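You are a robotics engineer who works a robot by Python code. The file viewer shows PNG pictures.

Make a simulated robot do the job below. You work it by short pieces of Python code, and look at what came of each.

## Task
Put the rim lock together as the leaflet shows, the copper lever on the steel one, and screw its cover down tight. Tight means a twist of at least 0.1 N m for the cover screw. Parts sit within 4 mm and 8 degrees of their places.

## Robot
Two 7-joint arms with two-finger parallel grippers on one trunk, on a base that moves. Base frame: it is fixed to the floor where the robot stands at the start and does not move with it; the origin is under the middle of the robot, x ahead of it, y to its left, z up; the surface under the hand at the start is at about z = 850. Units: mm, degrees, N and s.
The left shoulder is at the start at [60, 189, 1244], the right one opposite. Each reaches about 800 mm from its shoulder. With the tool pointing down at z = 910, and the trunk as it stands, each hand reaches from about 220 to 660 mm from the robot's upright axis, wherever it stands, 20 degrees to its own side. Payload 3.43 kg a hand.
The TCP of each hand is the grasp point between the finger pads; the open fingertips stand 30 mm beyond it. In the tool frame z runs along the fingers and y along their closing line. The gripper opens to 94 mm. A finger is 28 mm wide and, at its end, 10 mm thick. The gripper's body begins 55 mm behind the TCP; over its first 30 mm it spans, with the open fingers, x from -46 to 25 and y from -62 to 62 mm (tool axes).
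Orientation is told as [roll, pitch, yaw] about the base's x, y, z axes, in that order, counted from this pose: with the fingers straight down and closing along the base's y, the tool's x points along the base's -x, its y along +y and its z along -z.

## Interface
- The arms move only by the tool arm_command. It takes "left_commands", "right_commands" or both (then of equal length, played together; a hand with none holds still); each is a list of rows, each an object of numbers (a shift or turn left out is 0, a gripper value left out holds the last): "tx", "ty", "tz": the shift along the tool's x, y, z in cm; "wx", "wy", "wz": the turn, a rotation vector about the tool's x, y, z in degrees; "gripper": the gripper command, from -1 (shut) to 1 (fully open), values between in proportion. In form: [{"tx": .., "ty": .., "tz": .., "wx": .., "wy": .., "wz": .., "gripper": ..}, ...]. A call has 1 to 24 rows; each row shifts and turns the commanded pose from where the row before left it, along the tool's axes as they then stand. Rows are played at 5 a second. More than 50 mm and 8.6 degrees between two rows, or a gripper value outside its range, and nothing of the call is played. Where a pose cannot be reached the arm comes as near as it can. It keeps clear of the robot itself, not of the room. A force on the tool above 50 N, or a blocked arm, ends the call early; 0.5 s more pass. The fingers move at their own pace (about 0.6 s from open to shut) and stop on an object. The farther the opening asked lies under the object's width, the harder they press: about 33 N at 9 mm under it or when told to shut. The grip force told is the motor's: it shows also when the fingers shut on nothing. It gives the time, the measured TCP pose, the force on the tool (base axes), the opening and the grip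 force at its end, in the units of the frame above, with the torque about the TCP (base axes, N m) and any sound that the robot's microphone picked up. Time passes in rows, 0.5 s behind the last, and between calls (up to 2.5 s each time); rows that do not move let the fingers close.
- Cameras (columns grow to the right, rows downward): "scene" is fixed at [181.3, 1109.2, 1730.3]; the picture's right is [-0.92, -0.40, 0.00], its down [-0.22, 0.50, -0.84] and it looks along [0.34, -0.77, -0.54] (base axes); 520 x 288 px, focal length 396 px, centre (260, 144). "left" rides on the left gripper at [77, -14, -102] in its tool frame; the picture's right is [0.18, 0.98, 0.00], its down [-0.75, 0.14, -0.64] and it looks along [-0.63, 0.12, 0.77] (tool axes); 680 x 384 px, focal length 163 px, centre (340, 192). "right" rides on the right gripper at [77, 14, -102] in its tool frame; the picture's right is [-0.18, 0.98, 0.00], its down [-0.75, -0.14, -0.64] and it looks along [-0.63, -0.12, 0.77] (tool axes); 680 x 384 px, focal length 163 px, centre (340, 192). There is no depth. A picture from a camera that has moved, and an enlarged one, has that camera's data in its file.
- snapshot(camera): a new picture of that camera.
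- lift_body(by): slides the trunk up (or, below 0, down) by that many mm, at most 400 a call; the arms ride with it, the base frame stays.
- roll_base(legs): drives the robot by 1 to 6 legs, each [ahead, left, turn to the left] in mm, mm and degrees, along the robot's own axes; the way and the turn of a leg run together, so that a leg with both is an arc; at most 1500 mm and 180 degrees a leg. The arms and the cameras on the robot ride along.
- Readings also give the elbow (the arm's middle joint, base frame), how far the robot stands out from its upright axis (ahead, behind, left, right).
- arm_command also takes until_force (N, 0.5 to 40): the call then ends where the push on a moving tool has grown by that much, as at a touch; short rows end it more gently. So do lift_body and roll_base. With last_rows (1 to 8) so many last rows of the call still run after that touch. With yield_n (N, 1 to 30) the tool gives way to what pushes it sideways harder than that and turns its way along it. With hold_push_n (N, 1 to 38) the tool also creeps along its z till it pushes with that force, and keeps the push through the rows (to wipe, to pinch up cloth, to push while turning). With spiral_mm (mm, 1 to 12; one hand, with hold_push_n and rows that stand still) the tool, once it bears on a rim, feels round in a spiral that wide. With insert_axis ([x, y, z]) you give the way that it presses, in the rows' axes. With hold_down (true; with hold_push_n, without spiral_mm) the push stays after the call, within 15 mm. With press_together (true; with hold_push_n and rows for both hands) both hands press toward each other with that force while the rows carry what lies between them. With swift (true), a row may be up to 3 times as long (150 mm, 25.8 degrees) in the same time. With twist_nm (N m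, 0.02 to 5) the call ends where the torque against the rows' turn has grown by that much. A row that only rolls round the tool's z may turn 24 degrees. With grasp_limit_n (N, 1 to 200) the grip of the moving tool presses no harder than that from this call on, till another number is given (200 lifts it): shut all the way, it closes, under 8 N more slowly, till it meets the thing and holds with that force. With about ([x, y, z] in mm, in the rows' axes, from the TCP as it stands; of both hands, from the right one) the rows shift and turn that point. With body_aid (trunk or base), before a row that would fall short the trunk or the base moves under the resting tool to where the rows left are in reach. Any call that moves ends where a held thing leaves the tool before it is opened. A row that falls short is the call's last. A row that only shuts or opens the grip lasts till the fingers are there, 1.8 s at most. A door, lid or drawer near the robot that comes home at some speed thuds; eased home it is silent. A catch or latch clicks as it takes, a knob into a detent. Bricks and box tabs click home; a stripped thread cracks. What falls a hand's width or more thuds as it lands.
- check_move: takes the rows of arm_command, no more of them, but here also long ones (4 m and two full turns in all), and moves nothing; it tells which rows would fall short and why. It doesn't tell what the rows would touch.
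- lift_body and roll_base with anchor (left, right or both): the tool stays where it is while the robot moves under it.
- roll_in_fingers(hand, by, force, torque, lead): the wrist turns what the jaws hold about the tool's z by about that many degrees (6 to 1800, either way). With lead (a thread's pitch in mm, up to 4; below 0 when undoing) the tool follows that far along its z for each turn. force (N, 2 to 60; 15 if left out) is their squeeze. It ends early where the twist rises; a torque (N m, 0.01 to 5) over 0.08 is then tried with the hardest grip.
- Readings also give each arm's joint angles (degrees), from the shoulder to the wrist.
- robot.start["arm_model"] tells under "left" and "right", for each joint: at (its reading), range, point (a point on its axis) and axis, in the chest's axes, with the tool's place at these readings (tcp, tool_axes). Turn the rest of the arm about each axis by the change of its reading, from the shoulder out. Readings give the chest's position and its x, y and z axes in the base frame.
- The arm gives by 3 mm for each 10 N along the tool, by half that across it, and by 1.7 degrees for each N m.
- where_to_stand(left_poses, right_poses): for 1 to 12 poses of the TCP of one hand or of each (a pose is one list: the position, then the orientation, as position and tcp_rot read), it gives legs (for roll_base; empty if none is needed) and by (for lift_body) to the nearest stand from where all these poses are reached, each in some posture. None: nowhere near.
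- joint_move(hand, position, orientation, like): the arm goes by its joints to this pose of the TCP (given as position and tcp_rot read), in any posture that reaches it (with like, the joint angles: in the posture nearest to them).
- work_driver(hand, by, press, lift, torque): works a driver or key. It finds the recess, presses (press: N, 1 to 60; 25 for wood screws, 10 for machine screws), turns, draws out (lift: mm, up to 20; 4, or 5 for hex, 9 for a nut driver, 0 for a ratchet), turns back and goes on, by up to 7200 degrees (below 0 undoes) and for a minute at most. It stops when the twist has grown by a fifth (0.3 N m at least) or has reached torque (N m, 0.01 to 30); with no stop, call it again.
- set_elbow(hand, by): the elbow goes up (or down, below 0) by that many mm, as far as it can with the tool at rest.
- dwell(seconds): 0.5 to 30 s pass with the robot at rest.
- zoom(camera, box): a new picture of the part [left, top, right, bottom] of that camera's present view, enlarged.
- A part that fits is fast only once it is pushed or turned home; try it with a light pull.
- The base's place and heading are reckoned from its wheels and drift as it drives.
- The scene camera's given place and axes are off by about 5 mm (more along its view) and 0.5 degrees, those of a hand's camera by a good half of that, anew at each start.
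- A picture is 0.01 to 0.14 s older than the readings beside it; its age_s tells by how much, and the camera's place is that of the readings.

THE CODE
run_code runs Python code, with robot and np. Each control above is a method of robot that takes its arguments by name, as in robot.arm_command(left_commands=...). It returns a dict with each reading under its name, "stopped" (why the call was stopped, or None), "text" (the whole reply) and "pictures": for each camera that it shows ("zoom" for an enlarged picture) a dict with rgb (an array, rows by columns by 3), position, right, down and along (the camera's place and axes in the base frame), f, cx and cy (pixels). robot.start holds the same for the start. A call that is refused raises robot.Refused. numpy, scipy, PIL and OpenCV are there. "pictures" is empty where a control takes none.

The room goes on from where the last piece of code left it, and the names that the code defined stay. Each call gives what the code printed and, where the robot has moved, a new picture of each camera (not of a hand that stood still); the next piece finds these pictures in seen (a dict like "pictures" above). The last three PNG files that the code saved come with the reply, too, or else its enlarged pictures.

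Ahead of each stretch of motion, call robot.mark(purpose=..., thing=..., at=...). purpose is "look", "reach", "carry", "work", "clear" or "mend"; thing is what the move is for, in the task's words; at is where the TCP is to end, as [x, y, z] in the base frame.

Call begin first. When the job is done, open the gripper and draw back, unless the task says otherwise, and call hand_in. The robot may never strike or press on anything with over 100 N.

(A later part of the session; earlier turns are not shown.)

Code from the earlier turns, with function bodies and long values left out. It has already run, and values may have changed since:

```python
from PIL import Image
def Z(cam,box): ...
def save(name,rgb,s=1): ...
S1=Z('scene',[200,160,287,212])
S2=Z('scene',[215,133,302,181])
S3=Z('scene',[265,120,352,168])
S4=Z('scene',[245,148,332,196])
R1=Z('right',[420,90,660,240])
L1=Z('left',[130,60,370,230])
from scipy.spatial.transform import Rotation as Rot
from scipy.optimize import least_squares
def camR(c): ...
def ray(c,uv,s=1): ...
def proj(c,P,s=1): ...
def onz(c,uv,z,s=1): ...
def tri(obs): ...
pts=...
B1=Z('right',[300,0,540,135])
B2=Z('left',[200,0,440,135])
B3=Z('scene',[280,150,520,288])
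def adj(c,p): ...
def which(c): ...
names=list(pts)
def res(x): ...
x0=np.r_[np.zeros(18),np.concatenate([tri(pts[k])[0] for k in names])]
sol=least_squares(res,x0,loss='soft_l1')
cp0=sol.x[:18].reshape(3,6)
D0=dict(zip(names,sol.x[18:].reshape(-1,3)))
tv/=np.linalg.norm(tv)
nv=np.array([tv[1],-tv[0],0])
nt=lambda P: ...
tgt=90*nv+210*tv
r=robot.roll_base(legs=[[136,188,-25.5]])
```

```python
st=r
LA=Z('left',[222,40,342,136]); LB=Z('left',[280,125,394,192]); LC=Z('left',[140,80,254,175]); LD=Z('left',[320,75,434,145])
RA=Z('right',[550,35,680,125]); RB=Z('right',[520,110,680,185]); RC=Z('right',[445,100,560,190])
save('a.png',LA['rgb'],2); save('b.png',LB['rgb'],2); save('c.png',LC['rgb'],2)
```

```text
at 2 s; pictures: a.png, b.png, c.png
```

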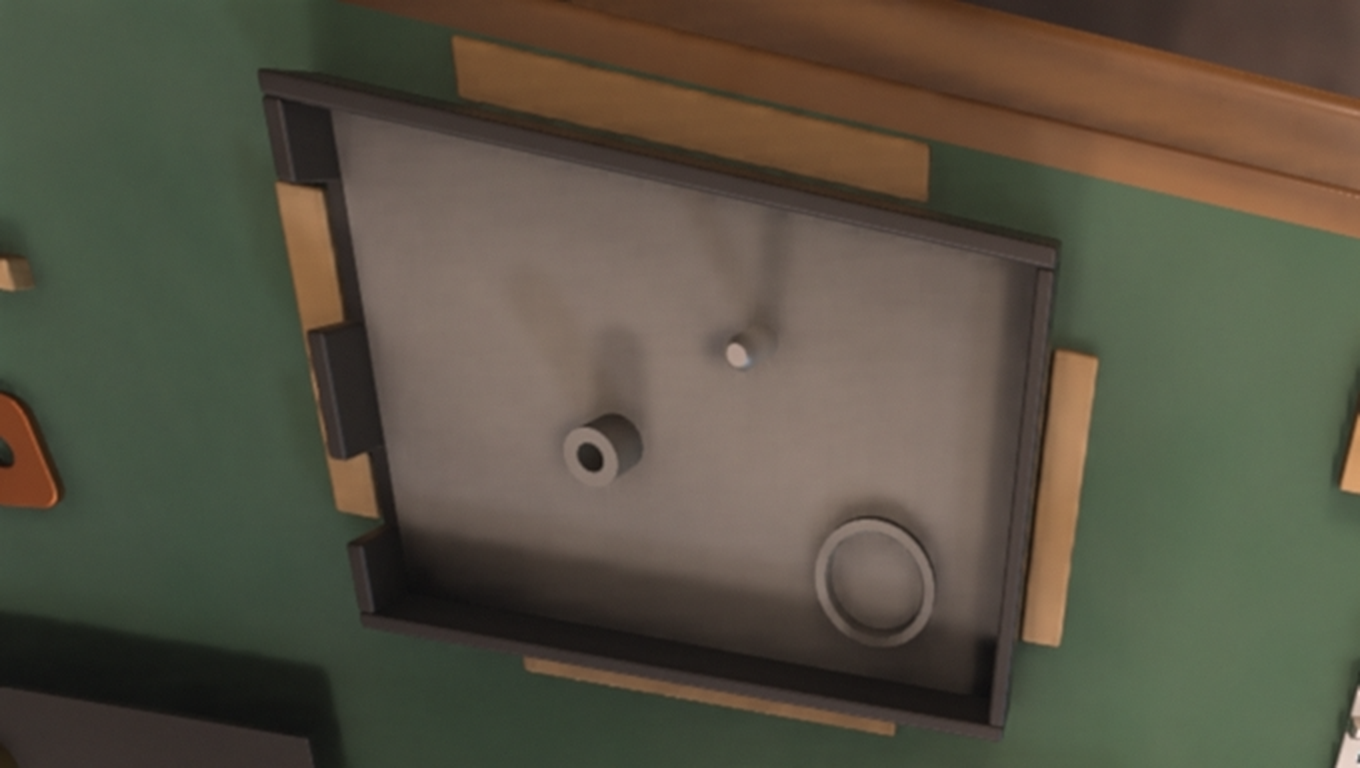

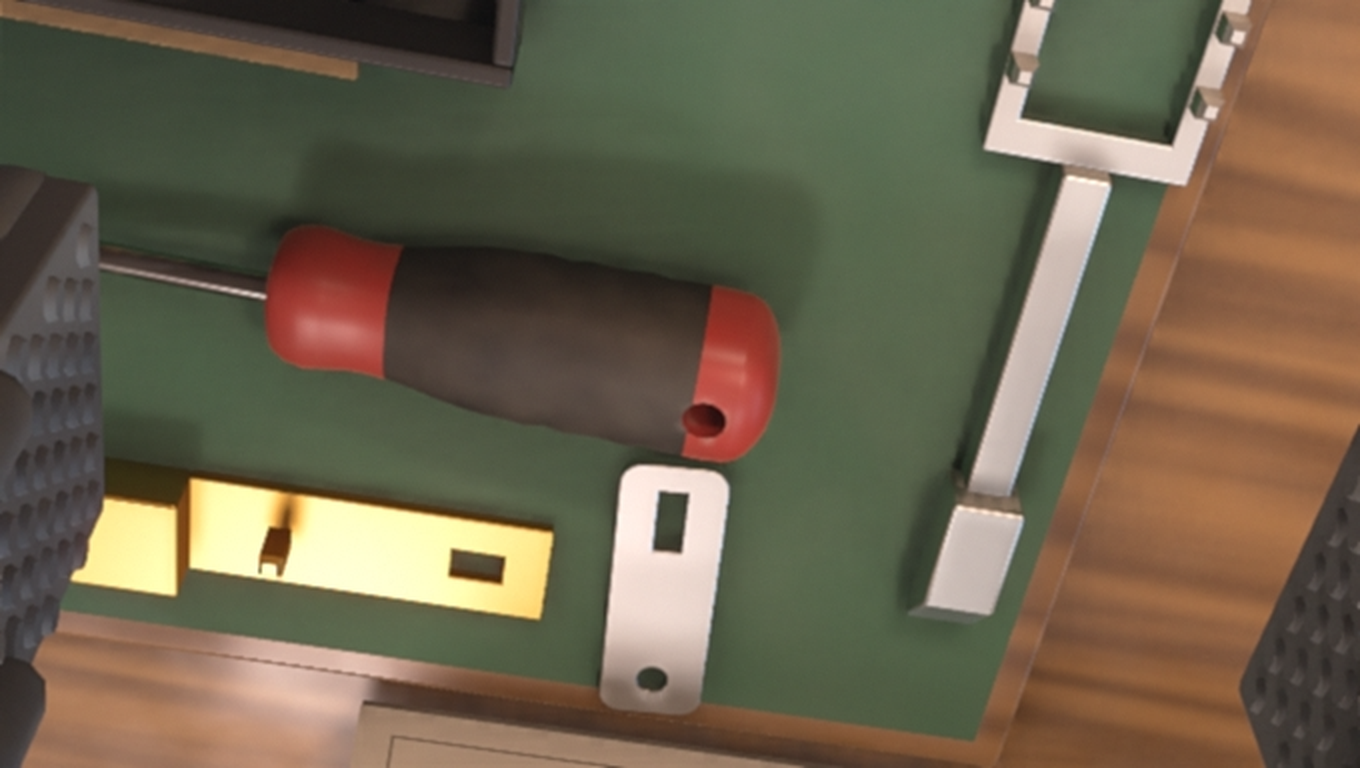

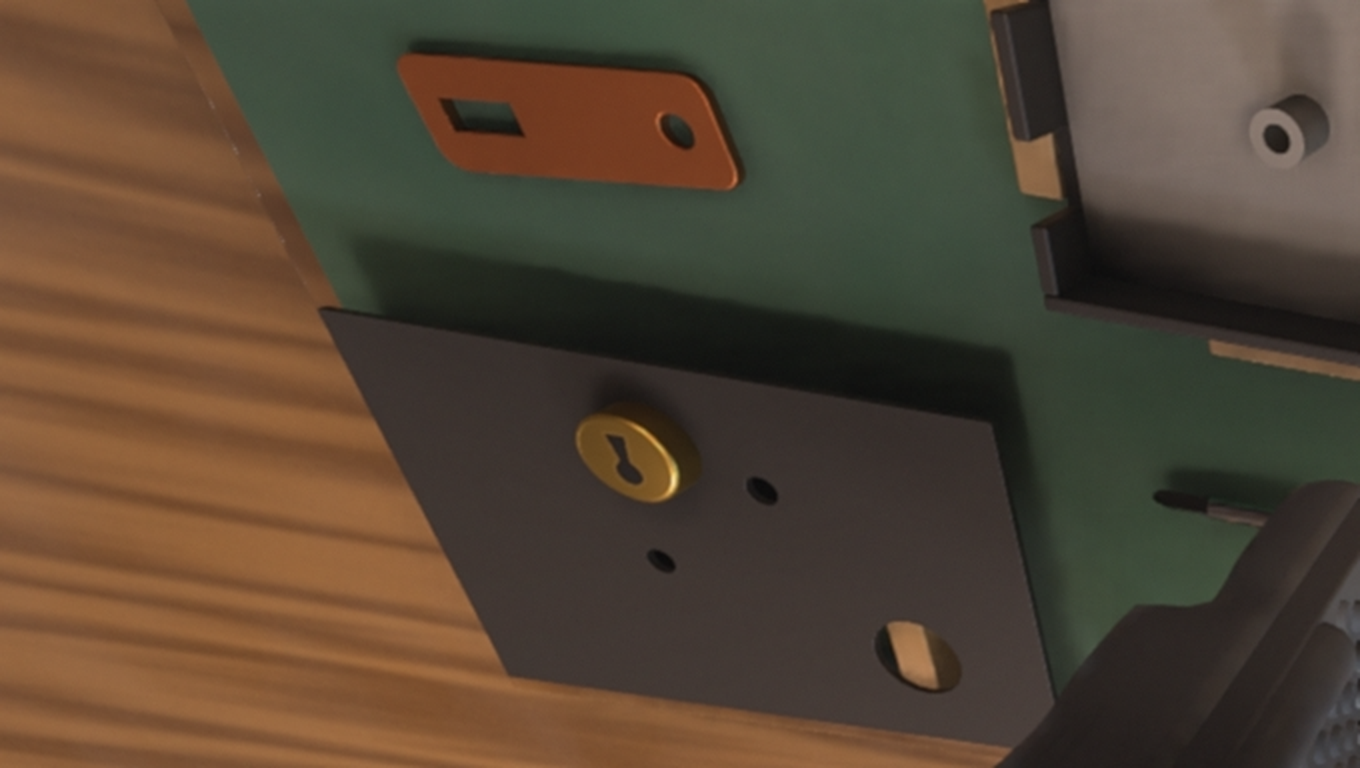

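```python
save('a.png',LD['rgb'],2); save('b.png',RA['rgb'],2); save('c.png',RB['rgb'],2)
```

```text
at 2 s; pictures: a.png, b.png, c.png
```

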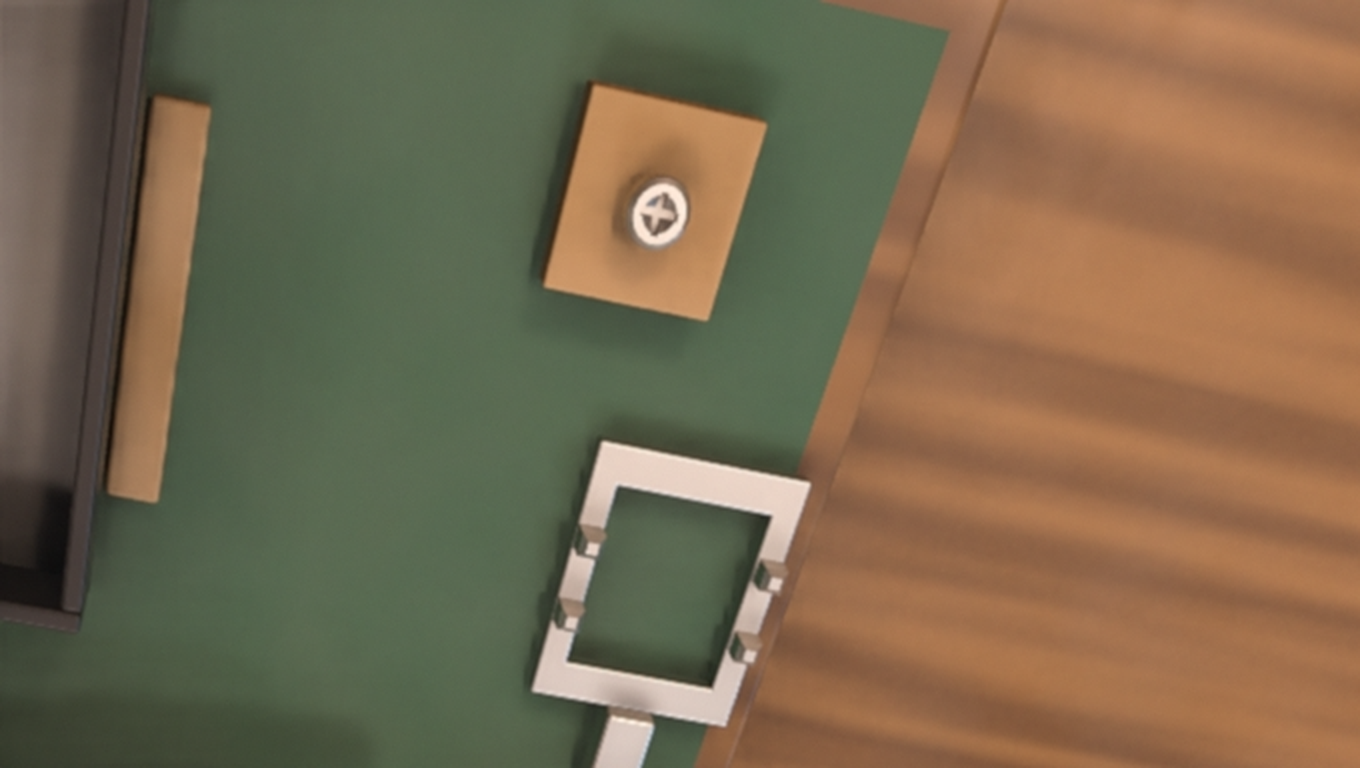

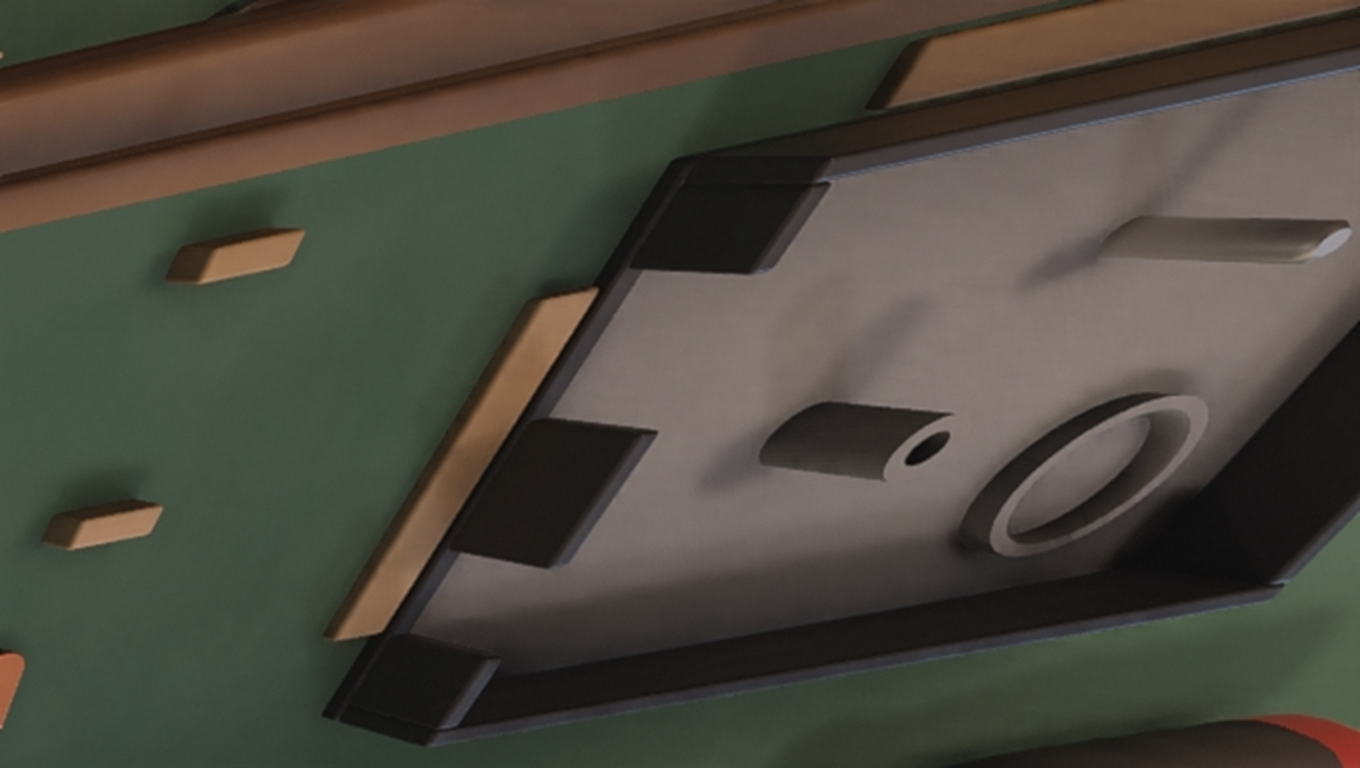

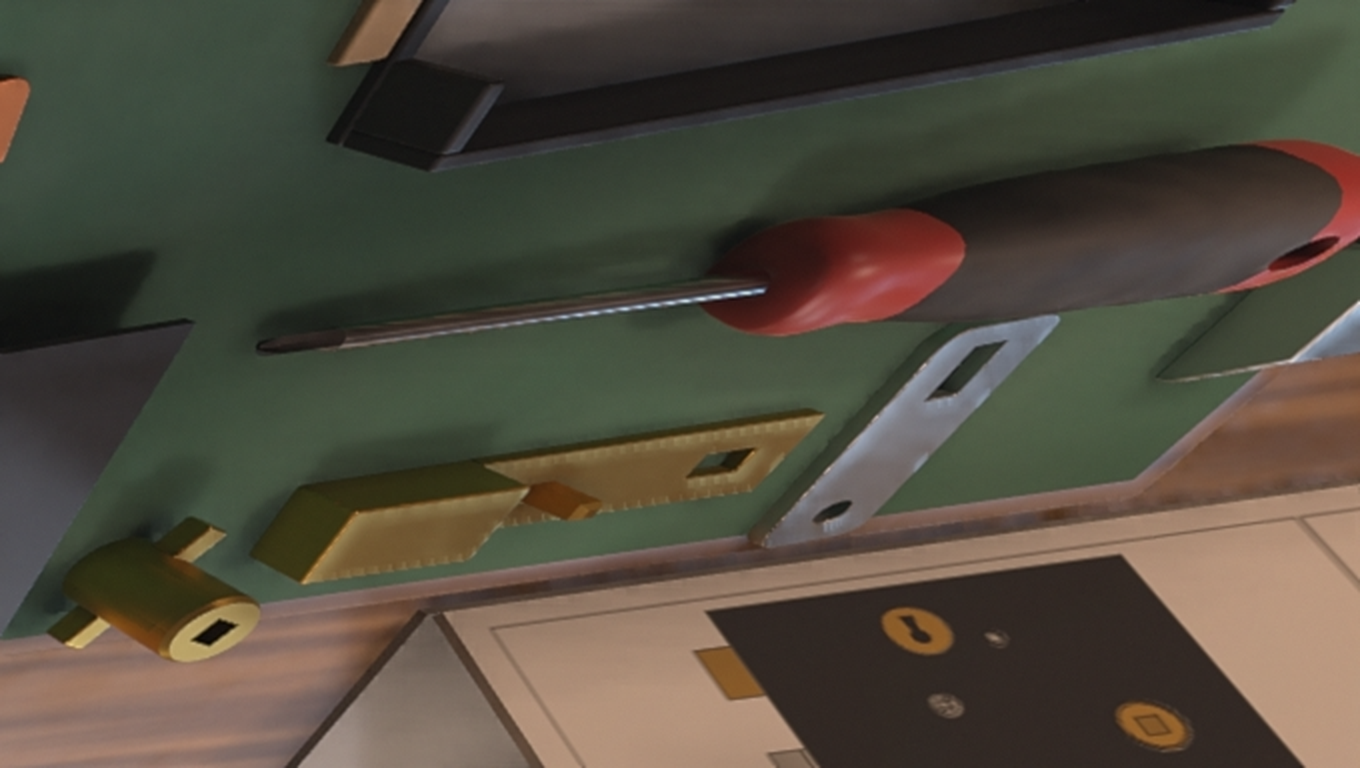

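```python
TH=-25.3
RT=Rot.from_euler('z',TH,degrees=True).as_matrix()   # table -> base
toT=lambda P:np.asarray(P,float)@RT
toB=lambda P:RT@np.asarray(P,float)
V={}   # views
def addv(name,pic,cam,stn,s=2): V[name]=dict(pic=pic,cam=cam,stn=stn,s=s,o=toT(pic['position']),R=RT.T@camR(pic))
for n_,p_ in dict(S1=S1,S2=S2,S3=S3,S4=S4).items(): addv(n_,p_,'scene','S',2.5)
addv('R1',R1,'right','r0'); addv('L1',L1,'left','l0')
for n_,p_ in dict(LA=LA,LB=LB,LC=LC,LD=LD).items(): addv(n_,p_,'left','l1')
for n_,p_ in dict(RA=RA,RB=RB,RC=RC).items(): addv(n_,p_,'right','r1')
OBS={}
def ob(view,**kw):
    for k,uv in kw.items(): OBS.setdefault(k,{})[view]=np.array(uv,float)
for k,o in pts.items():
    for c,uv,s in o:
        ob([n for n in V if V[n]['pic'] is c][0],**{k:uv})
ob('LA',Cd=(258,69),Ca=(1058,245),Cb=(1002,740),Cc=(361,628),post=(590,457),pin=(737,355),ring=(874,582),n1=(278,181),n2=(308,332),n3=(330,459),n4=(348,546))
ob('RA',Cd=(833,157),Cb=(1279,599),Cc=(426,746),post=(928,448),pin=(1335,240),ring=(1100,475),n1=(753,273),n2=(641,431),n3=(551,567),n4=(486,658))
ob('S4',Cc=(702,108),n1=(959,264),n2=(879,215),n3=(806,172),n4=(754,140))
ob('LB',M3=(975,740),sthole=(652,679),stwin=(671,522),boltslot=(477,567),bt1=(553,532),bt2=(542,619),stump=(271,568),bh1=(180,506),bh2=(177,596),latchc3=(985,150),latchc4=(1186,185),lh1=(956,505),lh2=(1023,515),lh3=(991,614),lh4=(925,604))
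ob('RB',M3=(1135,480),sthole=(833,513),stwin=(967,371),boltslot=(722,463),bt1=(825,414),bt2=(750,491),stump=(585,510),bh1=(530,487),bh3=(303,583),bh4=(356,511),foll=(214,633),tip=(256,348),covc=(194,322))
ob('S2',bt1=(333,484),bt2=(275,441),stump=(490,327),bh1=(584,318),bh2=(524,279),bh3=(648,221),bh4=(707,260))
ob('S1',latchc3=(597,370),latchc4=(465,441),lh1=(376,215),lh2=(329,240),lh3=(267,194),lh4=(313,169),wb1=(922,537),wb2=(827,591),wb3=(745,526),wb4=(840,472))
ob('LD',M2=(948,31),screw=(660,214),latchc1=(602,441),latchc2=(809,482),latchc3=(532,691),latchc4=(725,725),wb1=(593,83),wb2=(767,122),wb3=(707,320),wb4=(544,287))
ob('LC',cuhole=(676,130),cuwin=(482,117),boss=(627,458),covc=(992,424),cov2=(318,309),cov3=(509,675),covpin=(762,490),covscr=(661,560),covbig=(918,656))
ob('S3',cov2=(783,242),cov3=(505,92),cov4=(93,292),covpin=(461,317),covscr=(480,231),covbig=(264,283))
ob('L1',cov2=(223,358),cov3=(225,506),covpin=(433,498),covscr=(356,501),covbig=(477,574))
CAL=dict(scene=np.zeros(6),left=np.zeros(6),right=np.zeros(6),odo=np.zeros(3)); STN={}; X={}
rv=lambda a:Rot.from_rotvec(np.radians(a)).as_matrix()
def pose(v,CAL=None,STN=None):
    CAL=CAL or globals()['CAL']; STN=STN if STN is not None else globals()['STN']
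    v=V[v]; o,R=v['o'],v['R']; p=CAL[v['cam']]
    o=o+R@p[:3]; R=R@rv(p[3:])
    if v['stn'] in STN:
        q=STN[v['stn']]; o=o+q[:3]; R=rv(q[3:])@R
    if v['stn'] in('l0','r0'):
        q=CAL['odo']; Q=rv([0,0,q[2]]); o=Q@o+[q[0],q[1],0]; R=Q@R
    return o,R
def C(v):
    o,R=pose(v); c=dict(V[v]['pic']); c['position']=o; c['right'],c['down'],c['along']=R.T; return c
def pz(v,uv,z): return onz(C(v),uv,z,V[v]['s'])
def pj(v,P): return proj(C(v),P,V[v]['s'])
LEVEL=[['M1','M2','M3'],['Ca','Cb','Cc','Cd','n1','n2','n3','n4'],['covc','cov2','cov3','covpin','covscr','covbig'],['wb1','wb2','wb3','wb4'],['bt1','bt2','boltslot'],['bh1','bh2','bh3','bh4'],['sthole','stwin','cuhole','cuwin'],['latchc1','latchc2','latchc3','latchc4'],['lh1','lh2','lh3','lh4']]
EXTRA=[]
def BA(verbose=True):
    global CAL,STN,X
    nm=[k for k in OBS if len({V[v]['stn'] for v in OBS[k]})>=2]
    vs=sorted({v for k in nm for v in OBS[k]}); ss=sorted({V[v]['stn'] for v in vs}-{'S'})
    idx={v:np.array([i for i,k in enumerate(nm) if v in OBS[k]]) for v in vs}
    uvs={v:np.array([OBS[k][v] for k in nm if v in OBS[k]]) for v in vs}
    def unpack(x):
        cal=dict(scene=x[:6],left=x[6:12],right=x[12:18],odo=x[18:21]); stn={s:x[21+6*i:27+6*i] for i,s in enumerate(ss)}
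        return cal,stn,x[21+6*len(ss):].reshape(-1,3)
    def f(x,det=False):
        cal,stn,P=unpack(x); out=[];D={}
        for v in vs:
            o,R=pose(v,cal,stn); q=(P[idx[v]]-o)@R; c=V[v]['pic']
            e=(c['f']*q[:,:2]/q[:,2:]+[c['cx'],c['cy']])*V[v]['s']-uvs[v]
            sg=np.sqrt(1.5**2+(0.15*c['f']*V[v]['s']/q[:,2:])**2)
            e=e/sg; D[v]=e; out.append((e/(1+(e/2.5)**2)**.25).ravel())
        if det: return D
        out+=[cal['scene']/[8,8,8,.6,.6,.6],cal['left']/[2,2,3,.25,.25,.25],cal['right']/[2,2,3,.25,.25,.25],cal['odo']/[6,6,.6]]+[stn[s]/[.3,.3,.3,.07,.07,.07] for s in ss]
        Pd=dict(zip(nm,P))
        for g in LEVEL:
            z=np.array([Pd[k][2] for k in g if k in Pd])
            if len(z): out.append((z-z.mean())/.15)
        for e in EXTRA: out.append(np.atleast_1d(e(Pd,cal,stn)))
        return np.concatenate(out)
    x0=np.r_[CAL['scene'],CAL['left'],CAL['right'],CAL['odo'],np.concatenate([STN.get(s,np.zeros(6)) for s in ss]),np.concatenate([X[k] if k in X else tri([(C(v),uv,V[v]['s']) for v,uv in OBS[k].items()])[0] for k in nm])]
    sol=least_squares(f,x0,max_nfev=25); CAL,STN,P=unpack(sol.x); X=dict(zip(nm,P))
    sd=np.sqrt(np.diag(np.linalg.inv(sol.jac.T@sol.jac)))
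    print('rms',np.sqrt(np.mean(sol.fun**2)),CAL,'sd left',sd[6:12])
    for v,e in f(sol.x,True).items():
        for i,ee in zip(idx[v],e):
            if np.abs(ee).max()>2.5: print('  outlier',v,nm[i],ee)
    if verbose:
        for k,s_ in zip(nm,unpack(sd)[2]):
            if verbose is True or k in verbose: print(k,X[k],s_)
import time; t0=time.time(); BA(); print(time.time()-t0, STN)
```

```text
rms 0.5708625392920388 {'scene': array([ 0.02,  5.4 ,  3.73, -0.51, -0.05, -0.02]), 'left': array([-0.04,  0.57,  3.25,  0.01,  0.05, -0.08]), 'right': array([-0.56, -0.17, -3.74, -0.06,  0.22,  0.05]), 'odo': array([2.01, 2.97, 0.08])} sd left [1.72 1.57 2.18 0.12 0.13 0.12]
  outlier L1 Cd [ 2.56 -2.35]
  outlier LA Ca [0.03 3.76]
  outlier R1 ring [-0.47  2.79]
M1 [401.1   20.48 865.57] [1.91 1.63 2.53]
M2 [400.12 491.46 865.55] [2.08 2.14 2.53]
M3 [661.97 491.94 865.58] [2.62 2.29 2.53]
Ca [412.81 363.59 888.99] [1.97 1.8  2.44]
Cb [514.48 363.84 889.08] [2.12 1.85 2.44]
Cd [412.72 208.72 889.05] [1.87 1.57 2.44]
post [468.46 266.01 889.27] [1.97 1.64 2.44]
pin [441.88 299.89 895.39] [1.95 1.69 2.43]
ring [487.16 327.82 874.33] [2.05 1.76 2.49]
screw [432.07 450.15 879.43] [2.06 2.02 2.5 ]
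cuhole [496.7  121.62 869.44] [2.01 1.59 2.52]
cuwin [501.89  78.12 869.43] [2.03 1.61 2.52]
boss [571.3   98.36 891.76] [2.17 1.64 2.5 ]
covc [549.77 185.44 881.7 ] [2.1  1.61 2.48]
foll [640.26 223.72 898.71] [2.35 1.74 2.45]
sthole [655.36 411.13 869.4 ] [2.51 2.07 2.52]
stwin [611.57 408.37 869.39] [2.39 2.03 2.52]
tip [568.02 218.8  870.59] [2.17 1.67 2.52]
boltslot [631.21 367.48 868.96] [2.4  1.95 2.52]
latchc1 [469.89 453.42 869.92] [2.12 2.05 2.51]
latchc2 [469.78 493.27 869.89] [2.16 2.16 2.51]
Cc [515.45 208.39 888.97] [2.03 1.6  2.44]
n1 [429.45 208.67 888.99] [1.89 1.57 2.44]
n2 [455.04 208.66 888.93] [1.93 1.57 2.44]
n3 [479.08 208.74 889.01] [1.96 1.58 2.44]
n4 [497.11 208.7  888.92] [2.   1.59 2.44]
bt1 [619.22 383.03 868.87] [2.39 1.97 2.52]
bt2 [642.9  383.09 868.86] [2.45 2.   2.52]
stump [631.34 323.43 881.09] [2.37 1.85 2.49]
bh1 [619.57 303.27 880.75] [2.32 1.82 2.49]
bh2 [642.85 303.18 880.78] [2.41 1.84 2.49]
latchc3 [517.47 453.39 869.91] [2.2  2.07 2.51]
latchc4 [517.2  493.79 869.91] [2.24 2.19 2.51]
lh1 [589.13 465.9  881.26] [2.38 2.16 2.49]
lh2 [588.89 480.59 881.26] [2.39 2.2  2.49]
lh3 [614.74 480.97 881.23] [2.46 2.22 2.49]
lh4 [615.1  466.1  881.22] [2.45 2.18 2.49]
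bh3 [642.41 262.22 880.79] [2.38 1.79 2.49]
bh4 [619.3  262.12 880.73] [2.31 1.77 2.49]
wb1 [417.03 435.36 872.57] [2.04 1.98 2.5 ]
wb2 [417.04 464.91 872.62] [2.07 2.06 2.5 ]
wb3 [446.82 464.87 872.63] [2.1  2.07 2.5 ]
wb4 [447.   435.4  872.61] [2.08 1.99 2.5 ]
cov2 [549.77  30.64 881.71] [2.14 1.71 2.49]
cov3 [653.13  30.41 881.7 ] [2.42 1.84 2.49]
covpin [579.72 121.8  881.71] [2.2  1.66 2.49]
covscr [606.22  87.9  881.72] [2.27 1.71 2.49]
covbig [625.24 149.65 881.71] [2.33 1.71 2.49]
1.316114902496338 {'l0': array([-0.05,  0.15, -0.11,  0.04,  0.02,  0.06]), 'l1': array([ 0.01, -0.16,  0.09, -0.05, -0.  , -0.05]), 'r0': array([ 0.05, -0.15, -0.06, -0.02, -0.01, -0.06]), 'r1': array([-0.01,  0.15,  0.08,  0.04, -0.  ,  0.06])}
at 2 s; pictures: none, as the robot has not moved
```

```python
R0=np.diag([-1.,1,-1])
def Rtool(rpy): return Rot.from_euler('xyz',rpy,degrees=True).as_matrix()@R0
def Ry(yaw): return Rtool([0,0,yaw])       # in table frame
def cur(h='left',r=None):
    r=r or st; return toT(r[h+'_position']),RT.T@Rtool(r[h+'_tcp_rot'])
def rpyT(R): return Rot.from_matrix(R@R0).as_euler('xyz',degrees=True)
def show(h='left'):
    p,R=cur(h); print(h,'T pos',p,'rpy',rpyT(R),'w',st[h+'_width'],'gf',st[h+'_grip_force'],'F',toT(st[h+'_force']),'M',toT(st[h+'_moment']),'stopped',st['stopped'],'q',st[h+'_joint angles'])
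    for l in st['text'].split('\n'):
        if not l.startswith(('left_','right_','time_s','trunk t','robot x','stands','chest')): print('   ',l)
def curve(P,rad):
    P=[np.array(p,float) for p in P]; out=[P[0]]
    for i in range(1,len(P)-1):
        a,b,c=P[i-1],P[i],P[i+1]; la,lc=np.linalg.norm(a-b),np.linalg.norm(c-b)
        ra=min(rad,la*(0.7 if i==1 else .5)); rc=min(rad,lc*(0.7 if i==len(P)-2 else .5))
        s,e=b+(a-b)/la*ra,b+(c-b)/lc*rc
        out+=[(1-u)**2*s+2*u*(1-u)*b+u*u*e for u in np.linspace(0,1,15)]
    out.append(P[-1]); out=np.array(out); L=np.r_[0,np.cumsum(np.linalg.norm(np.diff(out,axis=0),axis=1))]
    return out,L
def ease(n):
    if n<=2: return np.arange(1,n+1)/n
    k=np.arange(n)+.5; a=min(3,n/2); v=np.minimum(1,np.minimum(k,n-k)/a+.1); return np.cumsum(v)/v.sum()
def torows(p,R,poses,ws=None):
    rows=[]
    for i,(q,Q) in enumerate(poses):
        d=R.T@(q-p)/10; w=np.degrees(Rot.from_matrix(R.T@Q).as_rotvec())
        row=dict(zip(['tx','ty','tz','wx','wy','wz'],[float(v) for v in np.r_[d,w]]))
        if ws is not None and ws[i] is not None: row['gripper']=float(np.clip(ws[i]/47-1,-1,1))
        rows.append(row); p,R=q,Q
    return rows
def plan(way,Rt=None,w=None,h='left',step=35,rad=40,turn=(0,1),wat=0.3,n=None,start=None):
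    p,R=start or cur(h); Rt=R if Rt is None else (Ry(Rt) if np.isscalar(Rt) else Rt)
    pts_,L=curve([p]+list(way),rad); dr=Rot.from_matrix(R.T@Rt).as_rotvec()
    for n_ in ([n] if n else range(1,73)):
        u=ease(n_); a=np.clip((u-turn[0])/(turn[1]-turn[0]),0,1)
        if np.diff(np.r_[0,u]).max()*L[-1]<=step and np.diff(np.r_[0,a]).max()*np.degrees(np.linalg.norm(dr))<=8.4: break
    poses=[(np.array([np.interp(s*L[-1],L,pts_[:,j]) for j in range(3)]),R@Rot.from_rotvec(dr*b).as_matrix()) for s,b in zip(u,a)]
    return torows(p,R,poses,[w if (w is not None and s>=wat) else None for s in u])
def run(rows,h='left',**kw):
    global st
    for i in range(0,len(rows),24):
        st=robot.arm_command(**{h+'_commands':rows[i:i+24]},**kw)
        if st['stopped']: break
    show(h); return st
def mark(purpose,thing,p): robot.mark(purpose=purpose,thing=thing,at=[round(float(v),1) for v in toB(p)])
show()
print('leaflet foot',pz('LB',(365,703),853))
def poseB(p,yaw): return [float(v) for v in toB(p)]+[0,0,yaw+TH]
print(robot.where_to_stand(left_poses=[poseB([631,298,900],-90),poseB([643,410,896],0),poseB([640,224,910],-90),poseB([571,98,912],-90),poseB([498,110,896],90),poseB([442,288,902],90),poseB([432,450,905],0)])['text'])
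rows=plan([[631,298,1000],[631,298,945]],-90,44); print(len(rows)); print(robot.check_move(left_commands=rows+[dict(tz=4.5)])['text'])
F1=Z('scene',[235,85,295,142]); save('a.png',F1['rgb'],2.5)
```

```text
left T pos [ 466.19  390.37 1122.2 ] rpy [-0.   0.1 -0.4] w 94.2 gf 0.1 F [-0.27  0.1   1.1 ] M [-0.02  0.04  0.  ] stopped None q [-1.0, 9.1, 16.7, 118.9, 0.0, 35.3, 1.1]
leaflet foot [687.79 343.4  853.  ]
legs: [[0.0, -75.0, 0.0]]
by: -100.0
14
every row is in reach
at 2 s; pictures: scene, a.png
```

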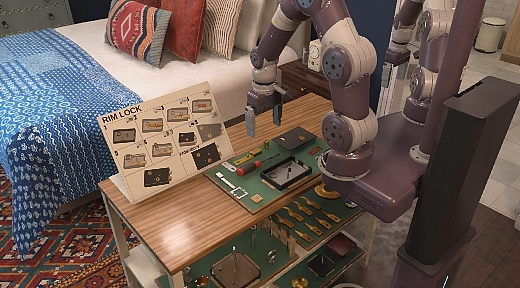

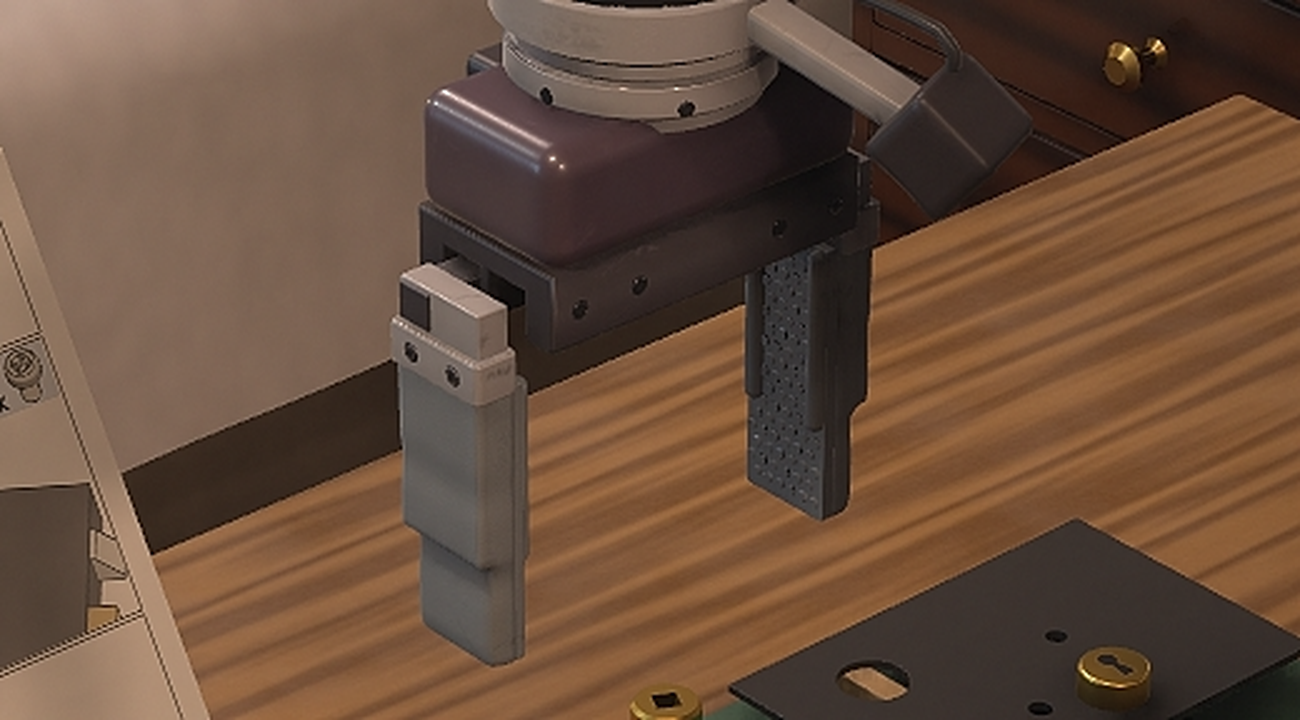

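```python
T_=dict(bolt=([631,298,900],-90),boltin=([442,230,903],-90),steel=([643,410,896],0),foll=([640,224,910],-90),cover=([571,98,912],-90),cu=([498,110,896],90),lev=([442,288,902],90),screw=([432,450,905],0),latch=([560,473,897],0),latchin=([488,240,900],-90))
for h in ('left','right'):
    for k,(p,y) in T_.items():
        rows=plan([np.array(p)+[0,0,80],p],y,h=h,n=12)
        print(h,k,robot.check_move(**{h+'_commands':rows})['text'][:300])
```

```text
left bolt every row is in reach
left boltin every row is in reach
left steel every row is in reach
left foll every row is in reach
left cover every row is in reach
left cu every row is in reach
left lev every row is in reach
left screw every row is in reach
left latch every row is in reach
left latchin every row is in reach
right bolt every row is in reach
right boltin every row is in reach
right steel right hand would fall short: row 9, 10, 11, 12 (row 9: joint 6 at its end (1 is at the shoulder); short by 15.0 mm and 0.0 degrees; no clear posture reaches the last pose from here; it does with the base 71.0 mm ahead and 71.0 to the left; it does with the tool turned by [10.0, -28.0, 0.0] degrees a
right foll every row is in reach
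right cover every row is in reach
right cu every row is in reach
right lev every row is in reach
right screw right hand would fall short: row 8, 9, 10, 11, 12 (row 8: the arm would meet the other arm; short by 4.0 mm and 0.0 degrees; the last pose is in reach with the trunk moved by 100.0 mm; with body_aid the robot looks for a place from which the rows are in reach)
right latch right hand would fall short: row 9, 10, 11, 12 (row 9: the arm would meet the other arm; short by 72.0 mm and 0.0 degrees; no clear posture reaches the last pose from here; it does with the base 200.0 mm ahead and 0.0 to the left; with body_aid the robot looks for a place from which the rows are in 
right latchin every row is in reach
at 2 s; pictures: scene
```

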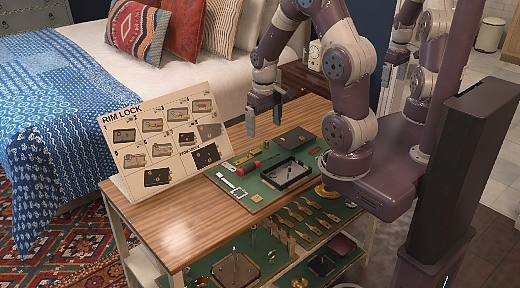

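```python
mark('reach','brass bolt',[631,298,901])
run(plan([[631,298,1010],[631,298,932]],-90,44,rad=70,turn=(0,.9)));
```

```text
left T pos [627.56 300.3  932.3 ] rpy [  0.    0.2 -89.7] w 43.5 gf 0.0 F [0.  0.  0.1] M [-0.02 -0.03  0.03] stopped None q [-11.4, 59.0, 13.9, 71.8, -0.2, 35.2, -77.7]
    left joints allow a turn about the tool's z of: [90.0, -250.0]
at 6 s; pictures: scene, left
```

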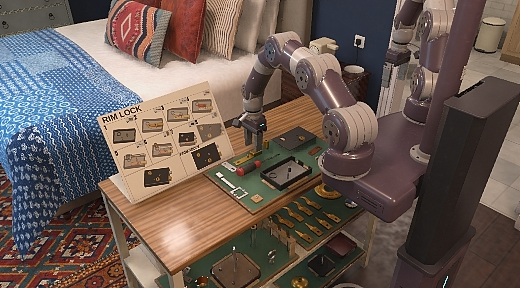

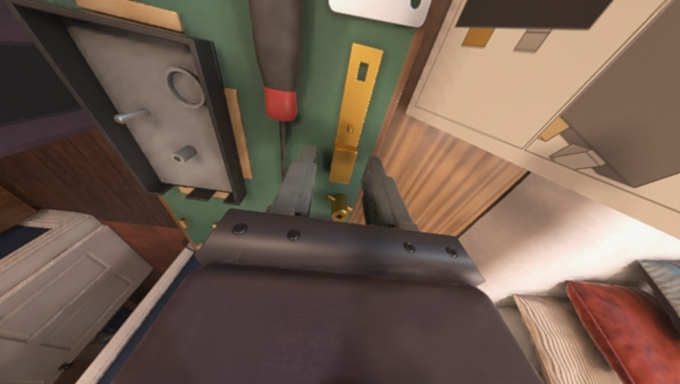

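```python
print(st['text'])
from PIL import ImageDraw
HP={}
def zv(name,box,stn,cam='left',s=2):
    addv(name,Z(cam,box),cam,stn,s if cam!='scene' else 2.5)
    if cam!='scene': HP[stn]=cur(cam)
def ov(v,fn,P=None,lines=(),labels=True):
    s=V[v]['s']; im=Image.fromarray(V[v]['pic']['rgb'].astype(np.uint8)); im=im.resize((int(im.width*s),int(im.height*s)),Image.LANCZOS); d=ImageDraw.Draw(im)
    o,R=pose(v)
    for k,p in (X if P is None else P).items():
        if (np.array(p)-o)@R[:,2]<5: continue
        u,w=pj(v,p)
        if 0<u<im.width and 0<w<im.height:
            d.ellipse([u-1.5,w-1.5,u+1.5,w+1.5],fill=(0,255,255))
            if labels: d.text((u+8,w+6),f'{k} {u:.0f},{w:.0f}',fill=(0,255,255))
    for L in lines: d.line([tuple(q) for q in pj(v,np.array(L))],fill=(255,0,255),width=1)
    im.save(fn)
zv('A1',[290,30,420,115],'l2'); zv('A2',[280,115,420,230],'l2'); zv('A3',[60,20,270,215],'l2')
ov('A1','a.png');ov('A2','b.png');ov('A3','c.png')
```

```text
time_s: 6.1
left_position: [695.7, 3.3, 932.3]
left_tcp_rot: [0.0, 0.2, -115.0]
left_force: [0.0, 0.0, 0.1]
left_moment: [-0.03, -0.02, 0.03]
left_width: 43.5
left_grip_force: 0.0
left_joint angles: [-11.4, 59.0, 13.9, 71.8, -0.2, 35.2, -77.7]
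left_elbow: [545.4, 115.8, 1340.5]
right_position: [276.4, -379.0, 1110.9]
right_tcp_rot: [0.0, 0.1, -25.6]
right_force: [-0.9, 0.4, 0.7]
right_moment: [0.01, 0.02, 0.02]
right_width: 94.2
right_grip_force: 0.2
right_joint angles: [43.1, 18.0, 14.7, 109.7, 0.1, 37.5, -43.2]
right_elbow: [204.0, -197.1, 1507.0]
left joints allow a turn about the tool's z of: [90.0, -250.0]
trunk travel left (down, up): [-816.0, 174.0]
robot x, y, heading: [175.4, 148.9, -25.4]
stands out: [584.0, 250.0, 265.0, 496.0]
chest position: [175.4, 148.9, 1243.5]
chest axes: [[0.9014, -0.4329, -0.0018], [0.4329, 0.9014, 0.001], [0.0012, -0.0017, 1.0]]
at 6 s; pictures: a.png, b.png, c.png
```

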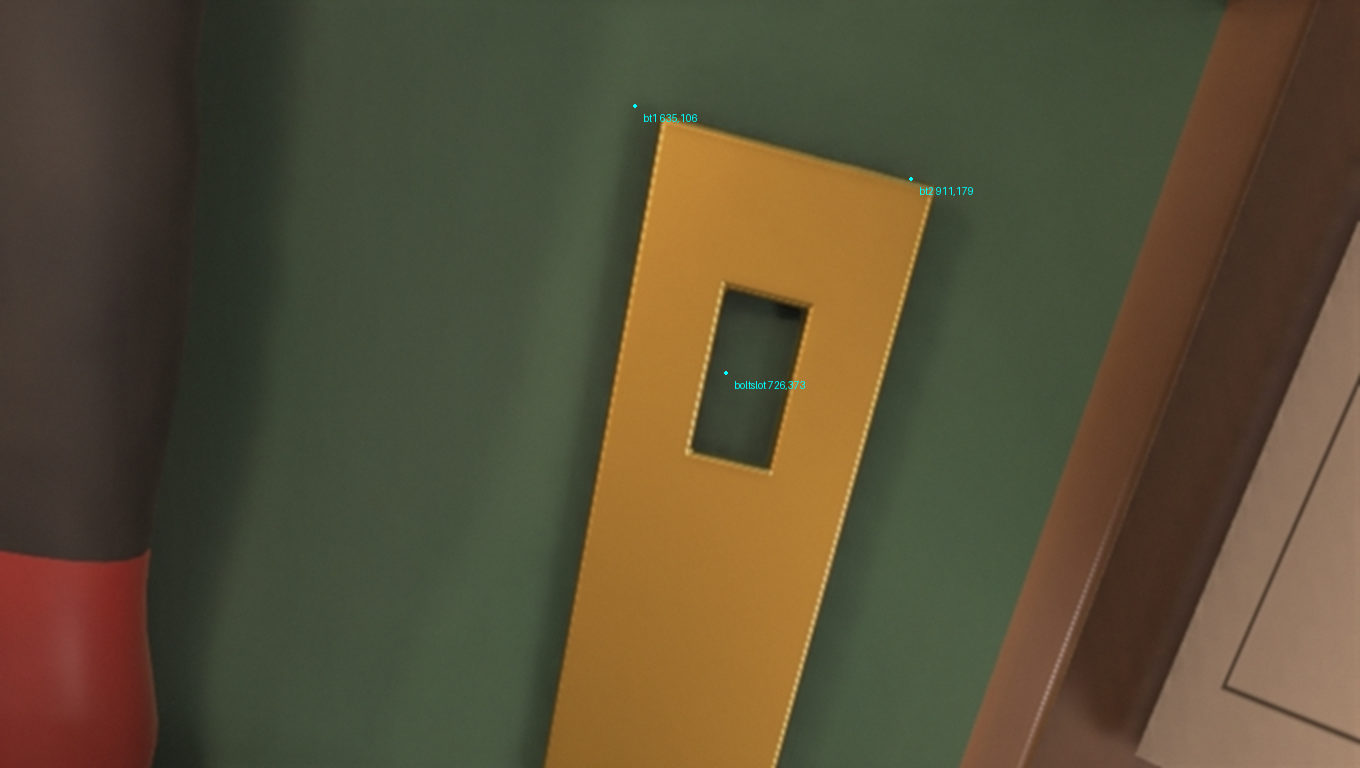

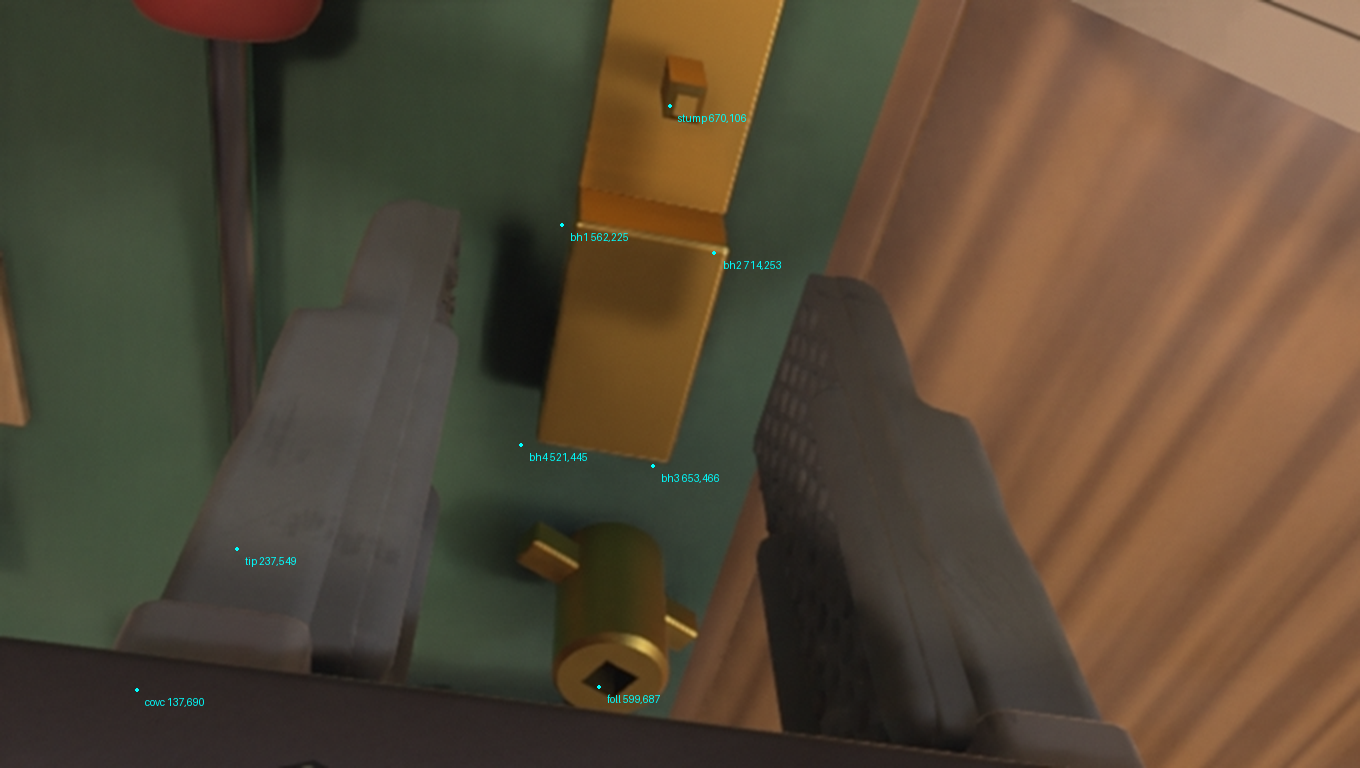

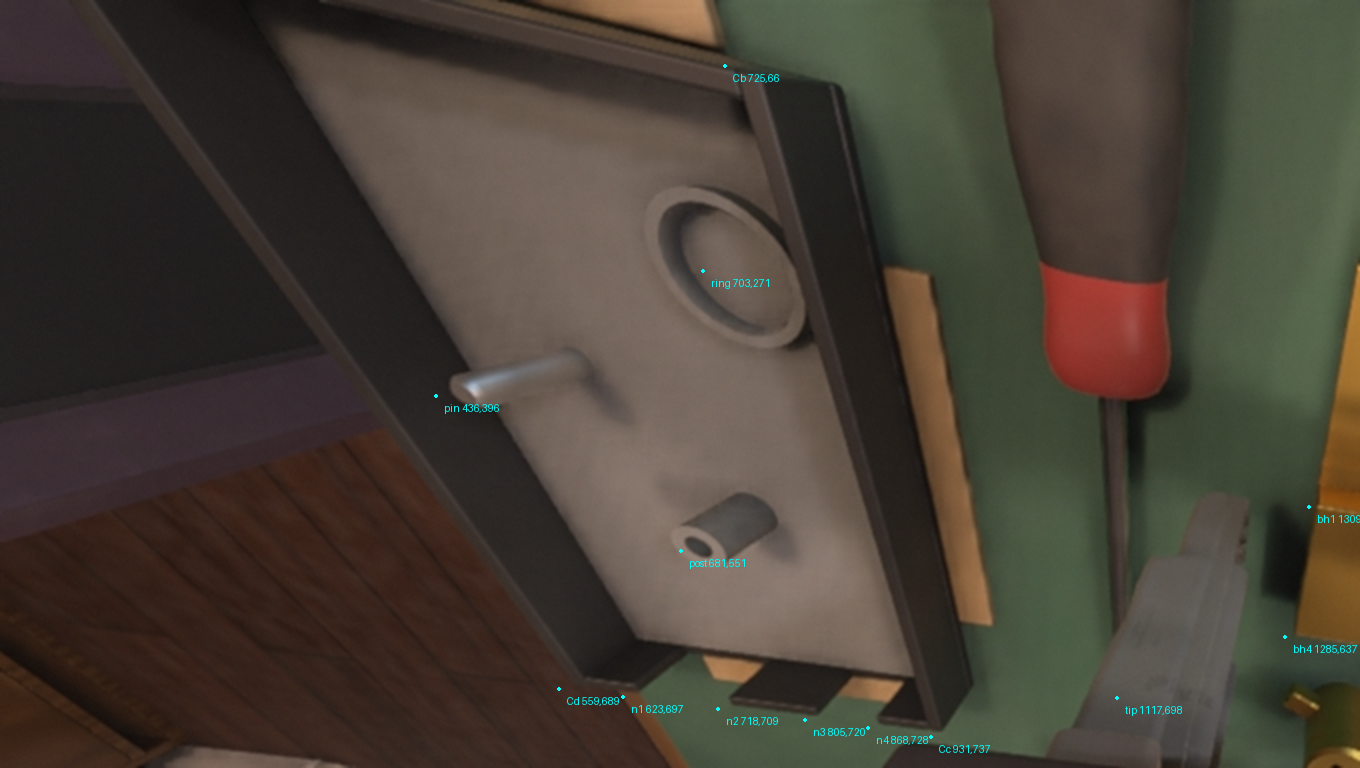

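```python
ob('A1',bt1=(661,118),bt2=(935,188),boltslot=(749,381))
ob('A2',stump=(686,106),bh1=(576,223),bh2=(729,250),bh3=(669,463),bh4=(537,441),foll=(610,679))
ob('A3',pin=(462,390),post=(698,547),ring=(725,267),Cd=(581,680),Cc=(942,731),n2=(730,703),n3=(817,714),n4=(879,722),Cb=(760,69))
def pose_tool(v,cal=None):
    cal=cal or CAL; o,R=pose(v,cal,{}); p,Q=HP[V[v]['stn']]; return Q.T@(o-p),Q.T@R
def CT(v,cal=None):
    o,R=pose_tool(v,cal); c=dict(V[v]['pic']); c['position']=o; c['right'],c['down'],c['along']=R.T; return c
def tz(v,uv,z,cal=None): return onz(CT(v,cal),uv,z,V[v]['s'])
print(tz('A2',(461,212),30),tz('A2',(808,276),30))
BA(['pin','post','ring','Ca','Cb','Cc','Cd','n1','n2','n3','n4','bt1','bt2','boltslot','stump','bh1','bh2','bh3','bh4','M1','foll'])
print(tz('A2',(461,212),30),tz('A2',(808,276),30),pose_tool('A2'),STN)
```

```text
[ 12.29 -21.5   30.  ] [11.9  23.99 30.  ]
rms 0.6295128000997842 {'scene': array([-2.37,  8.17, -4.2 , -0.43,  0.02,  0.02]), 'left': array([-0.03,  0.97,  3.56,  0.04,  0.01, -0.13]), 'right': array([-5.16, -0.29, -3.12, -0.1 ,  0.18,  0.08]), 'odo': array([0.26, 2.18, 0.05])} sd left [0.67 1.26 1.44 0.1  0.11 0.12]
  outlier A3 Cb [-3.33  0.24]
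  outlier A3 Cd [-3.32  1.57]
  outlier L1 Cd [ 2.7  -2.37]
  outlier LA Ca [0.05 3.86]
  outlier LB bh1 [-2.75  0.03]
  outlier R1 ring [-0.53  2.79]
M1 [401.37  17.25 862.31] [0.83 0.81 1.93]
Ca [413.53 363.35 885.82] [0.59 0.62 1.88]
Cb [516.25 363.5  885.87] [0.54 0.58 1.88]
Cd [413.31 207.16 885.84] [0.49 0.54 1.88]
post [469.5  264.77 886.23] [0.46 0.5  1.88]
pin [442.75 299.15 892.22] [0.47 0.53 1.87]
ring [488.49 327.39 870.95] [0.5  0.55 1.9 ]
foll [642.52 222.11 895.74] [0.64 0.66 1.89]
boltslot [633.56 366.83 865.83] [0.67 0.66 1.93]
Cc [516.84 206.75 885.82] [0.5  0.51 1.88]
n1 [430.12 207.05 885.84] [0.49 0.53 1.88]
n2 [455.84 207.07 885.8 ] [0.48 0.51 1.88]
n3 [480.16 207.13 885.86] [0.48 0.5  1.88]
n4 [498.3  207.08 885.78] [0.49 0.5  1.88]
bt1 [621.43 382.5  865.74] [0.66 0.67 1.93]
bt2 [645.4  382.67 865.72] [0.7  0.7  1.93]
stump [633.7  322.43 878.13] [0.63 0.63 1.92]
bh1 [621.7  302.05 877.82] [0.6  0.61 1.9 ]
bh2 [645.31 302.17 877.83] [0.66 0.65 1.91]
bh3 [645.17 260.75 877.86] [0.65 0.65 1.91]
bh4 [621.69 260.73 877.78] [0.6  0.61 1.9 ]
[ 11.8  -21.54  30.  ] [11.44 23.94 30.  ] (array([ 73.31, -13.58, -99.43]), array([[ 0.19, -0.75, -0.63],
       [ 0.98,  0.14,  0.12],
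       [ 0.  , -0.64,  0.77]])) {'l0': array([-0.08,  0.18, -0.18,  0.07,  0.06,  0.04]), 'l1': array([ 0.09, -0.15, -0.18, -0.02, -0.  , -0.12]), 'l2': array([-0.04,  0.05,  0.35, -0.02,  0.07,  0.09]), 'r0': array([ 0.08, -0.17, -0.07, -0.02, -0.02, -0.05]), 'r1': array([-0.05,  0.08,  0.09,  0.04, -0.  ,  0.05])}
at 6 s; pictures: none, as the robot has not moved
```

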